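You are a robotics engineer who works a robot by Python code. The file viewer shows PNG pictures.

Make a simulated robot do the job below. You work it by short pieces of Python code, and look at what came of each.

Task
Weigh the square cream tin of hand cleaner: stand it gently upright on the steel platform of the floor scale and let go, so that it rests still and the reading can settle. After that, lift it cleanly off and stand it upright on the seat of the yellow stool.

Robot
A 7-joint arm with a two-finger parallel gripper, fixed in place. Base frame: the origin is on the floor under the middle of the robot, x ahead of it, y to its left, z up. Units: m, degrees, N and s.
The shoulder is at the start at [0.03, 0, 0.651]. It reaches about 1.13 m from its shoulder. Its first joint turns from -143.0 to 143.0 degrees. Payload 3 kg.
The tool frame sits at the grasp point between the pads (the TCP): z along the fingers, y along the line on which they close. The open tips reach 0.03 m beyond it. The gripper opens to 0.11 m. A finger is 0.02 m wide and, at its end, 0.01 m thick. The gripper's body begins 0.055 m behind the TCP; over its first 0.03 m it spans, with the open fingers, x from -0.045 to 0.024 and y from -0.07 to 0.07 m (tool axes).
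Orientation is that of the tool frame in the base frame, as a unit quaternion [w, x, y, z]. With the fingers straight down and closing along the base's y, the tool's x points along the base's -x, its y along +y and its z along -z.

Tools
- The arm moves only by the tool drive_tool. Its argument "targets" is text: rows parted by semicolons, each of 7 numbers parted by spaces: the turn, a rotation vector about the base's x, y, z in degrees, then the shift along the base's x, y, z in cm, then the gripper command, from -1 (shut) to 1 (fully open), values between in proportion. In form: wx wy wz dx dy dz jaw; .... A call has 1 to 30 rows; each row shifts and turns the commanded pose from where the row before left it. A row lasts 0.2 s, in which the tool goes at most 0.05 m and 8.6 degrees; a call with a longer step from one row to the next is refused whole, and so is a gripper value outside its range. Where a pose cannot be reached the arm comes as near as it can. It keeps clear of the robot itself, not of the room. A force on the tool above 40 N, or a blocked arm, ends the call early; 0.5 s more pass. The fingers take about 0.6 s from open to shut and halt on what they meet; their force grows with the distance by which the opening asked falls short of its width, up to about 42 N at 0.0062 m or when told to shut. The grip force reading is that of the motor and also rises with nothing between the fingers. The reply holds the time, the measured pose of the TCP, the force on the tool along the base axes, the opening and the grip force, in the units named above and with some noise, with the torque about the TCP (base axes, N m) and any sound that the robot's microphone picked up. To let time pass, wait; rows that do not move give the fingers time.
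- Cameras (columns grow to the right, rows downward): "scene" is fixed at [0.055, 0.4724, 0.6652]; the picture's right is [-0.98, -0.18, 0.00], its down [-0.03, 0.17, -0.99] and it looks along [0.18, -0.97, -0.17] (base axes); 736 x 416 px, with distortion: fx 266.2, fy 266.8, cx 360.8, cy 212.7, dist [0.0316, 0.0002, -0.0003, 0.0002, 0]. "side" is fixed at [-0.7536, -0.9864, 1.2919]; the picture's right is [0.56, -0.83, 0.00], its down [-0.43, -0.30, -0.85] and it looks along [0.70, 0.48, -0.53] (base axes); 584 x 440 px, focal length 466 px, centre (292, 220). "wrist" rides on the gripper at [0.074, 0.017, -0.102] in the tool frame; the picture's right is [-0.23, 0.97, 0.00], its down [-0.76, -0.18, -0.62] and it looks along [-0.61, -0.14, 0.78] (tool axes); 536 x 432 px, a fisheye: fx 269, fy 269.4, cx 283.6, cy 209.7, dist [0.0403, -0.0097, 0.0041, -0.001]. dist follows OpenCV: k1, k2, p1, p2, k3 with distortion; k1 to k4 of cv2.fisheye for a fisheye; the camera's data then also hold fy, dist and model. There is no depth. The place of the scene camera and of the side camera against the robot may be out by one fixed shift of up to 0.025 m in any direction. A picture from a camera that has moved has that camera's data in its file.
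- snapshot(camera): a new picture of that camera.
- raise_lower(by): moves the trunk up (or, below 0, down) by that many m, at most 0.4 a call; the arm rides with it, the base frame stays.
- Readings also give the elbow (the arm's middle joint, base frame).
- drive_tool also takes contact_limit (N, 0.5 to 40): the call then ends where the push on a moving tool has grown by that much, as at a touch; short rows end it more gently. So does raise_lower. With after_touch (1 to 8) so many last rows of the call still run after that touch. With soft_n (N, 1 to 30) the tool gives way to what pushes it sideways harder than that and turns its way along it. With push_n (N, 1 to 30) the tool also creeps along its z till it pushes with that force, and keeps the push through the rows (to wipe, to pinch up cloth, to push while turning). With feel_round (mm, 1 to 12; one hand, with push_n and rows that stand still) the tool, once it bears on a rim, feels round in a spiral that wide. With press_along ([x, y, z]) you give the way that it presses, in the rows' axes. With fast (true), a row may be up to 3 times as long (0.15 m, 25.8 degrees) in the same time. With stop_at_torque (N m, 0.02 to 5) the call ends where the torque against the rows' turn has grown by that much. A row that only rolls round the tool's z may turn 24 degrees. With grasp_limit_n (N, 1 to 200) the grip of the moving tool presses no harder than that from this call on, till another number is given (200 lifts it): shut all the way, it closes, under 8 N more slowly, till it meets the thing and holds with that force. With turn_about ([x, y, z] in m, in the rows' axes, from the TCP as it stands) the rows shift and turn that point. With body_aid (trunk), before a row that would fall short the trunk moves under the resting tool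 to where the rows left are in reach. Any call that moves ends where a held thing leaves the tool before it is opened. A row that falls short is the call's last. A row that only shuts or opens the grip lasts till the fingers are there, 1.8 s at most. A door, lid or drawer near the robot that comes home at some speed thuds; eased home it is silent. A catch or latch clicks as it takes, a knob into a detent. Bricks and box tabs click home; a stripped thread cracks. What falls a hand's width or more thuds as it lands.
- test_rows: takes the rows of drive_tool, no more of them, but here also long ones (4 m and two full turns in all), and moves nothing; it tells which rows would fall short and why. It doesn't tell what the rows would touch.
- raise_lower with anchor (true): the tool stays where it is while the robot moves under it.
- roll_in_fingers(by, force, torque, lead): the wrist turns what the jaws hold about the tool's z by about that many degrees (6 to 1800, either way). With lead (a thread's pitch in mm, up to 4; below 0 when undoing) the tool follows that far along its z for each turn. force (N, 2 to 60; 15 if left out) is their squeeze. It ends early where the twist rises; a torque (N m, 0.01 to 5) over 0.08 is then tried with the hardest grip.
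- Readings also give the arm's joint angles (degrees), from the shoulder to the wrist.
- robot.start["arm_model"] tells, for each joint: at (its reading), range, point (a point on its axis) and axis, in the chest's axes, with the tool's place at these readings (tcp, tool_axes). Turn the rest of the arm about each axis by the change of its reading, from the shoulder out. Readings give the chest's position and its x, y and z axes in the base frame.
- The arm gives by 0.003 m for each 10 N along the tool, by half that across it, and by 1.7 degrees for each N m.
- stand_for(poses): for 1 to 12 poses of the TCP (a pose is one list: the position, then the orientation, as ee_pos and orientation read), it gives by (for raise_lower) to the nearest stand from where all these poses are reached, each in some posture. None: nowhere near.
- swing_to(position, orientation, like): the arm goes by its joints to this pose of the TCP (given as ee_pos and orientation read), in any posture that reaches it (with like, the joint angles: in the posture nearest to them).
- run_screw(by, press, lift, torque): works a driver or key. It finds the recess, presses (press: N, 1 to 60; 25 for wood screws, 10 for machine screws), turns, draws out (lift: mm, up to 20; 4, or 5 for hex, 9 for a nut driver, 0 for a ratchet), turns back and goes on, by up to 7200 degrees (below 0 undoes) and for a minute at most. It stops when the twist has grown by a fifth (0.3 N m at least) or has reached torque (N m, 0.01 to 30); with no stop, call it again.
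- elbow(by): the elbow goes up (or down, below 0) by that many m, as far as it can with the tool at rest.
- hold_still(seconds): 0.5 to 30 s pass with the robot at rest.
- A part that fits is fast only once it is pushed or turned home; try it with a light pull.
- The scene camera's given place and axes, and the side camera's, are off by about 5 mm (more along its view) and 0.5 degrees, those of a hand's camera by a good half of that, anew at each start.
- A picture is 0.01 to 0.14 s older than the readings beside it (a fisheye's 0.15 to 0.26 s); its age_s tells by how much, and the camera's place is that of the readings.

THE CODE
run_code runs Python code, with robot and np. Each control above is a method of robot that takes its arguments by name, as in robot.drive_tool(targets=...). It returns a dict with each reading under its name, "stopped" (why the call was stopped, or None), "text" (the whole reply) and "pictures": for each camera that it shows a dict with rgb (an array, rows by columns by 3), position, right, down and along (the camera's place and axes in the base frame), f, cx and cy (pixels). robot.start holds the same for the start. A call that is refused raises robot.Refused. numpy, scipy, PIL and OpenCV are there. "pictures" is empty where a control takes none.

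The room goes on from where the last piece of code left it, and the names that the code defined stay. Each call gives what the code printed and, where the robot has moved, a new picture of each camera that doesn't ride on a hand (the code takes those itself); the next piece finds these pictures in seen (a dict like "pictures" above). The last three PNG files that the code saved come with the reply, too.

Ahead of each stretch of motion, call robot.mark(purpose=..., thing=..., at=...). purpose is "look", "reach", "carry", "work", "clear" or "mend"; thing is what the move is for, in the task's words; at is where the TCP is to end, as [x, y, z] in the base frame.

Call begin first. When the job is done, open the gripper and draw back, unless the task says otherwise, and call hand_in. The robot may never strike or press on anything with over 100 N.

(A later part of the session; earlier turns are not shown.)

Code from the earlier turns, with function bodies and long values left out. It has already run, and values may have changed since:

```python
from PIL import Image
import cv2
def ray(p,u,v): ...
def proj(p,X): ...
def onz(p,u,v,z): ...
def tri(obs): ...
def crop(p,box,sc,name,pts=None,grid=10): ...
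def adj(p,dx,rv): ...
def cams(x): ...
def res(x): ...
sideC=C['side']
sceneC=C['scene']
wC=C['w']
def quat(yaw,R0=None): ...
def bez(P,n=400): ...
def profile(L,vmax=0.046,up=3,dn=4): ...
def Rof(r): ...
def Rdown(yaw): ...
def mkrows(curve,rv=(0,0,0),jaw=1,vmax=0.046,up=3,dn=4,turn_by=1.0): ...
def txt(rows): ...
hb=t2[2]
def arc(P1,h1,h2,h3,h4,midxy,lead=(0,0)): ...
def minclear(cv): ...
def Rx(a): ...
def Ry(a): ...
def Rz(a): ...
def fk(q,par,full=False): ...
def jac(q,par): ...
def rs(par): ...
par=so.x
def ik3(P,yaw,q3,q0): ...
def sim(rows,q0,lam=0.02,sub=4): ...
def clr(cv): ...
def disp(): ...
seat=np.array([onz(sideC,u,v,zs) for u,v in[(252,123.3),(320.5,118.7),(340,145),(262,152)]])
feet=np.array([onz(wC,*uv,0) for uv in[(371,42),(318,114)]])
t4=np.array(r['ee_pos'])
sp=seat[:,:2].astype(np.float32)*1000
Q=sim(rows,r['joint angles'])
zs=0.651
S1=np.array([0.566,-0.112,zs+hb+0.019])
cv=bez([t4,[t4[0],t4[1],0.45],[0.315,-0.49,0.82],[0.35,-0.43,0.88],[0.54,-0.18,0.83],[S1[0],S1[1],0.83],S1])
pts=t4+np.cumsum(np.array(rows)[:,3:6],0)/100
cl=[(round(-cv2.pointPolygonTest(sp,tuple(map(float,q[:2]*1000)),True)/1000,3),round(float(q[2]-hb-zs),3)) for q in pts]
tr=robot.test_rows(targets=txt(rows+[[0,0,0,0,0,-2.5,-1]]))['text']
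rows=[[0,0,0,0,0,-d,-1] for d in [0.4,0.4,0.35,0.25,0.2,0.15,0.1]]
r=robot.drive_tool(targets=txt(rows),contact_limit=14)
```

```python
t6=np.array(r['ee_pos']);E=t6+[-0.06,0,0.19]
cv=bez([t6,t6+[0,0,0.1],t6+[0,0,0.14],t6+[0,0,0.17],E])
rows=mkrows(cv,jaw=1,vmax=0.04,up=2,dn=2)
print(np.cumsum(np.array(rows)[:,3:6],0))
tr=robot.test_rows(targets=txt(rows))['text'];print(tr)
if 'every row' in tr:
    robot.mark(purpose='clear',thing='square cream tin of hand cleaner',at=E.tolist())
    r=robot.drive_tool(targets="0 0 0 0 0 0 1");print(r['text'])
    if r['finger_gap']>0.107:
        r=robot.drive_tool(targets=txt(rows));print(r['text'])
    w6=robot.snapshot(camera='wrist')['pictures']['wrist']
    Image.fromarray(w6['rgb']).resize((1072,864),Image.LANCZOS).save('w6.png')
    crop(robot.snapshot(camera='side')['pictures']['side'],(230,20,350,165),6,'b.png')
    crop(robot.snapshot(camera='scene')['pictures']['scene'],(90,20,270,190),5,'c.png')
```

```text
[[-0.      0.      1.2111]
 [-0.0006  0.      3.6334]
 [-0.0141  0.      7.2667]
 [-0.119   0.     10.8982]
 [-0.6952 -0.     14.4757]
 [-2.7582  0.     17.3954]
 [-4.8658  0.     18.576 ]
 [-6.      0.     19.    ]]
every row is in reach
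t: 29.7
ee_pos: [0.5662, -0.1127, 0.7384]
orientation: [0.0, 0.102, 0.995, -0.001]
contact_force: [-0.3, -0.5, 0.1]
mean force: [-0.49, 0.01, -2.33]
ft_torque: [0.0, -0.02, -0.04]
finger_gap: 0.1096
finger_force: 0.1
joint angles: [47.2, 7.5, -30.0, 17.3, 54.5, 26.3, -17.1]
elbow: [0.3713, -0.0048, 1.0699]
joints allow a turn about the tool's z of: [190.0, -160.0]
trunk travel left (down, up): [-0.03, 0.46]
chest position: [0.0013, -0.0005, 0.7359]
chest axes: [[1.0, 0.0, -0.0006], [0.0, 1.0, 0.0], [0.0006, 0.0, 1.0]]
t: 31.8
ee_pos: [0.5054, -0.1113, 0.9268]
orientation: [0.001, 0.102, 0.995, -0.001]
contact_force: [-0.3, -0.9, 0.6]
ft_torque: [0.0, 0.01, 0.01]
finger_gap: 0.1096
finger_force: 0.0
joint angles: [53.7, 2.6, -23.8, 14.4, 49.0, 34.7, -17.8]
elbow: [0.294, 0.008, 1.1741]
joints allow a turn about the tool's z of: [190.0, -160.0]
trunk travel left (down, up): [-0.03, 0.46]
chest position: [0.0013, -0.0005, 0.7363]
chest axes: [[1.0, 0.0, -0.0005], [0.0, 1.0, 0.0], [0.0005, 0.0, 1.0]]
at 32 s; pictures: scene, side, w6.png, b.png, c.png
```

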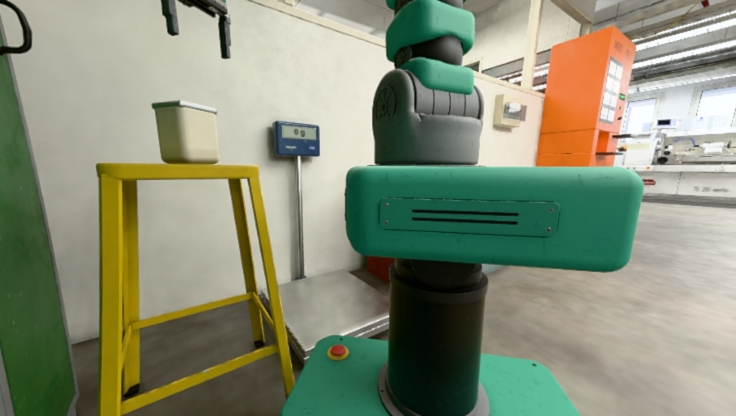

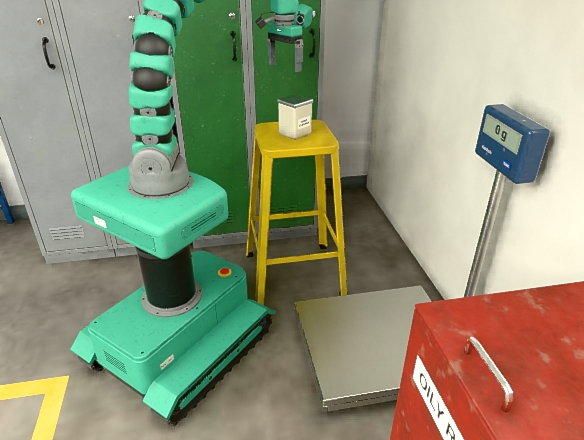

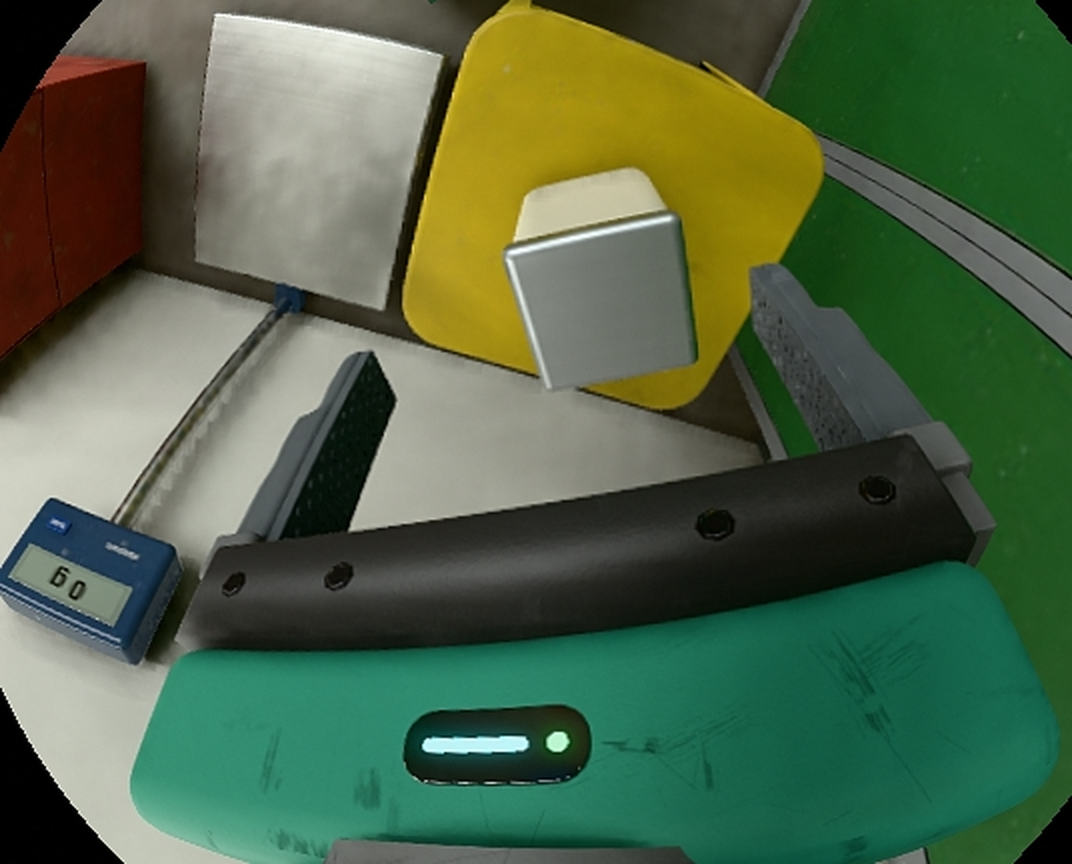

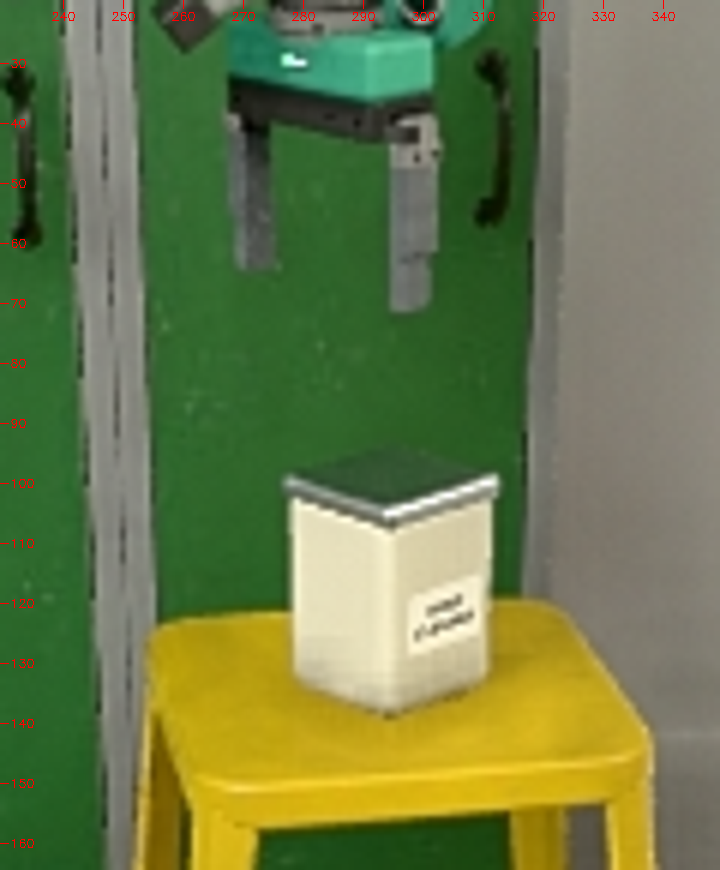

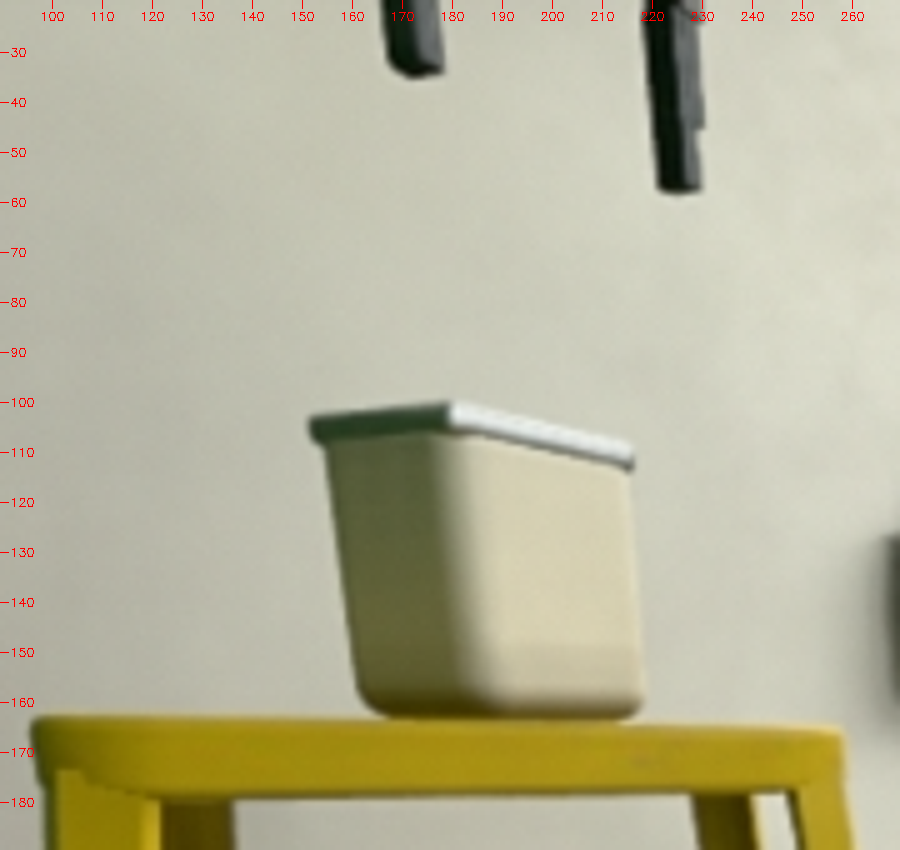

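Request:
hand_in()

```text
Handed in.
```

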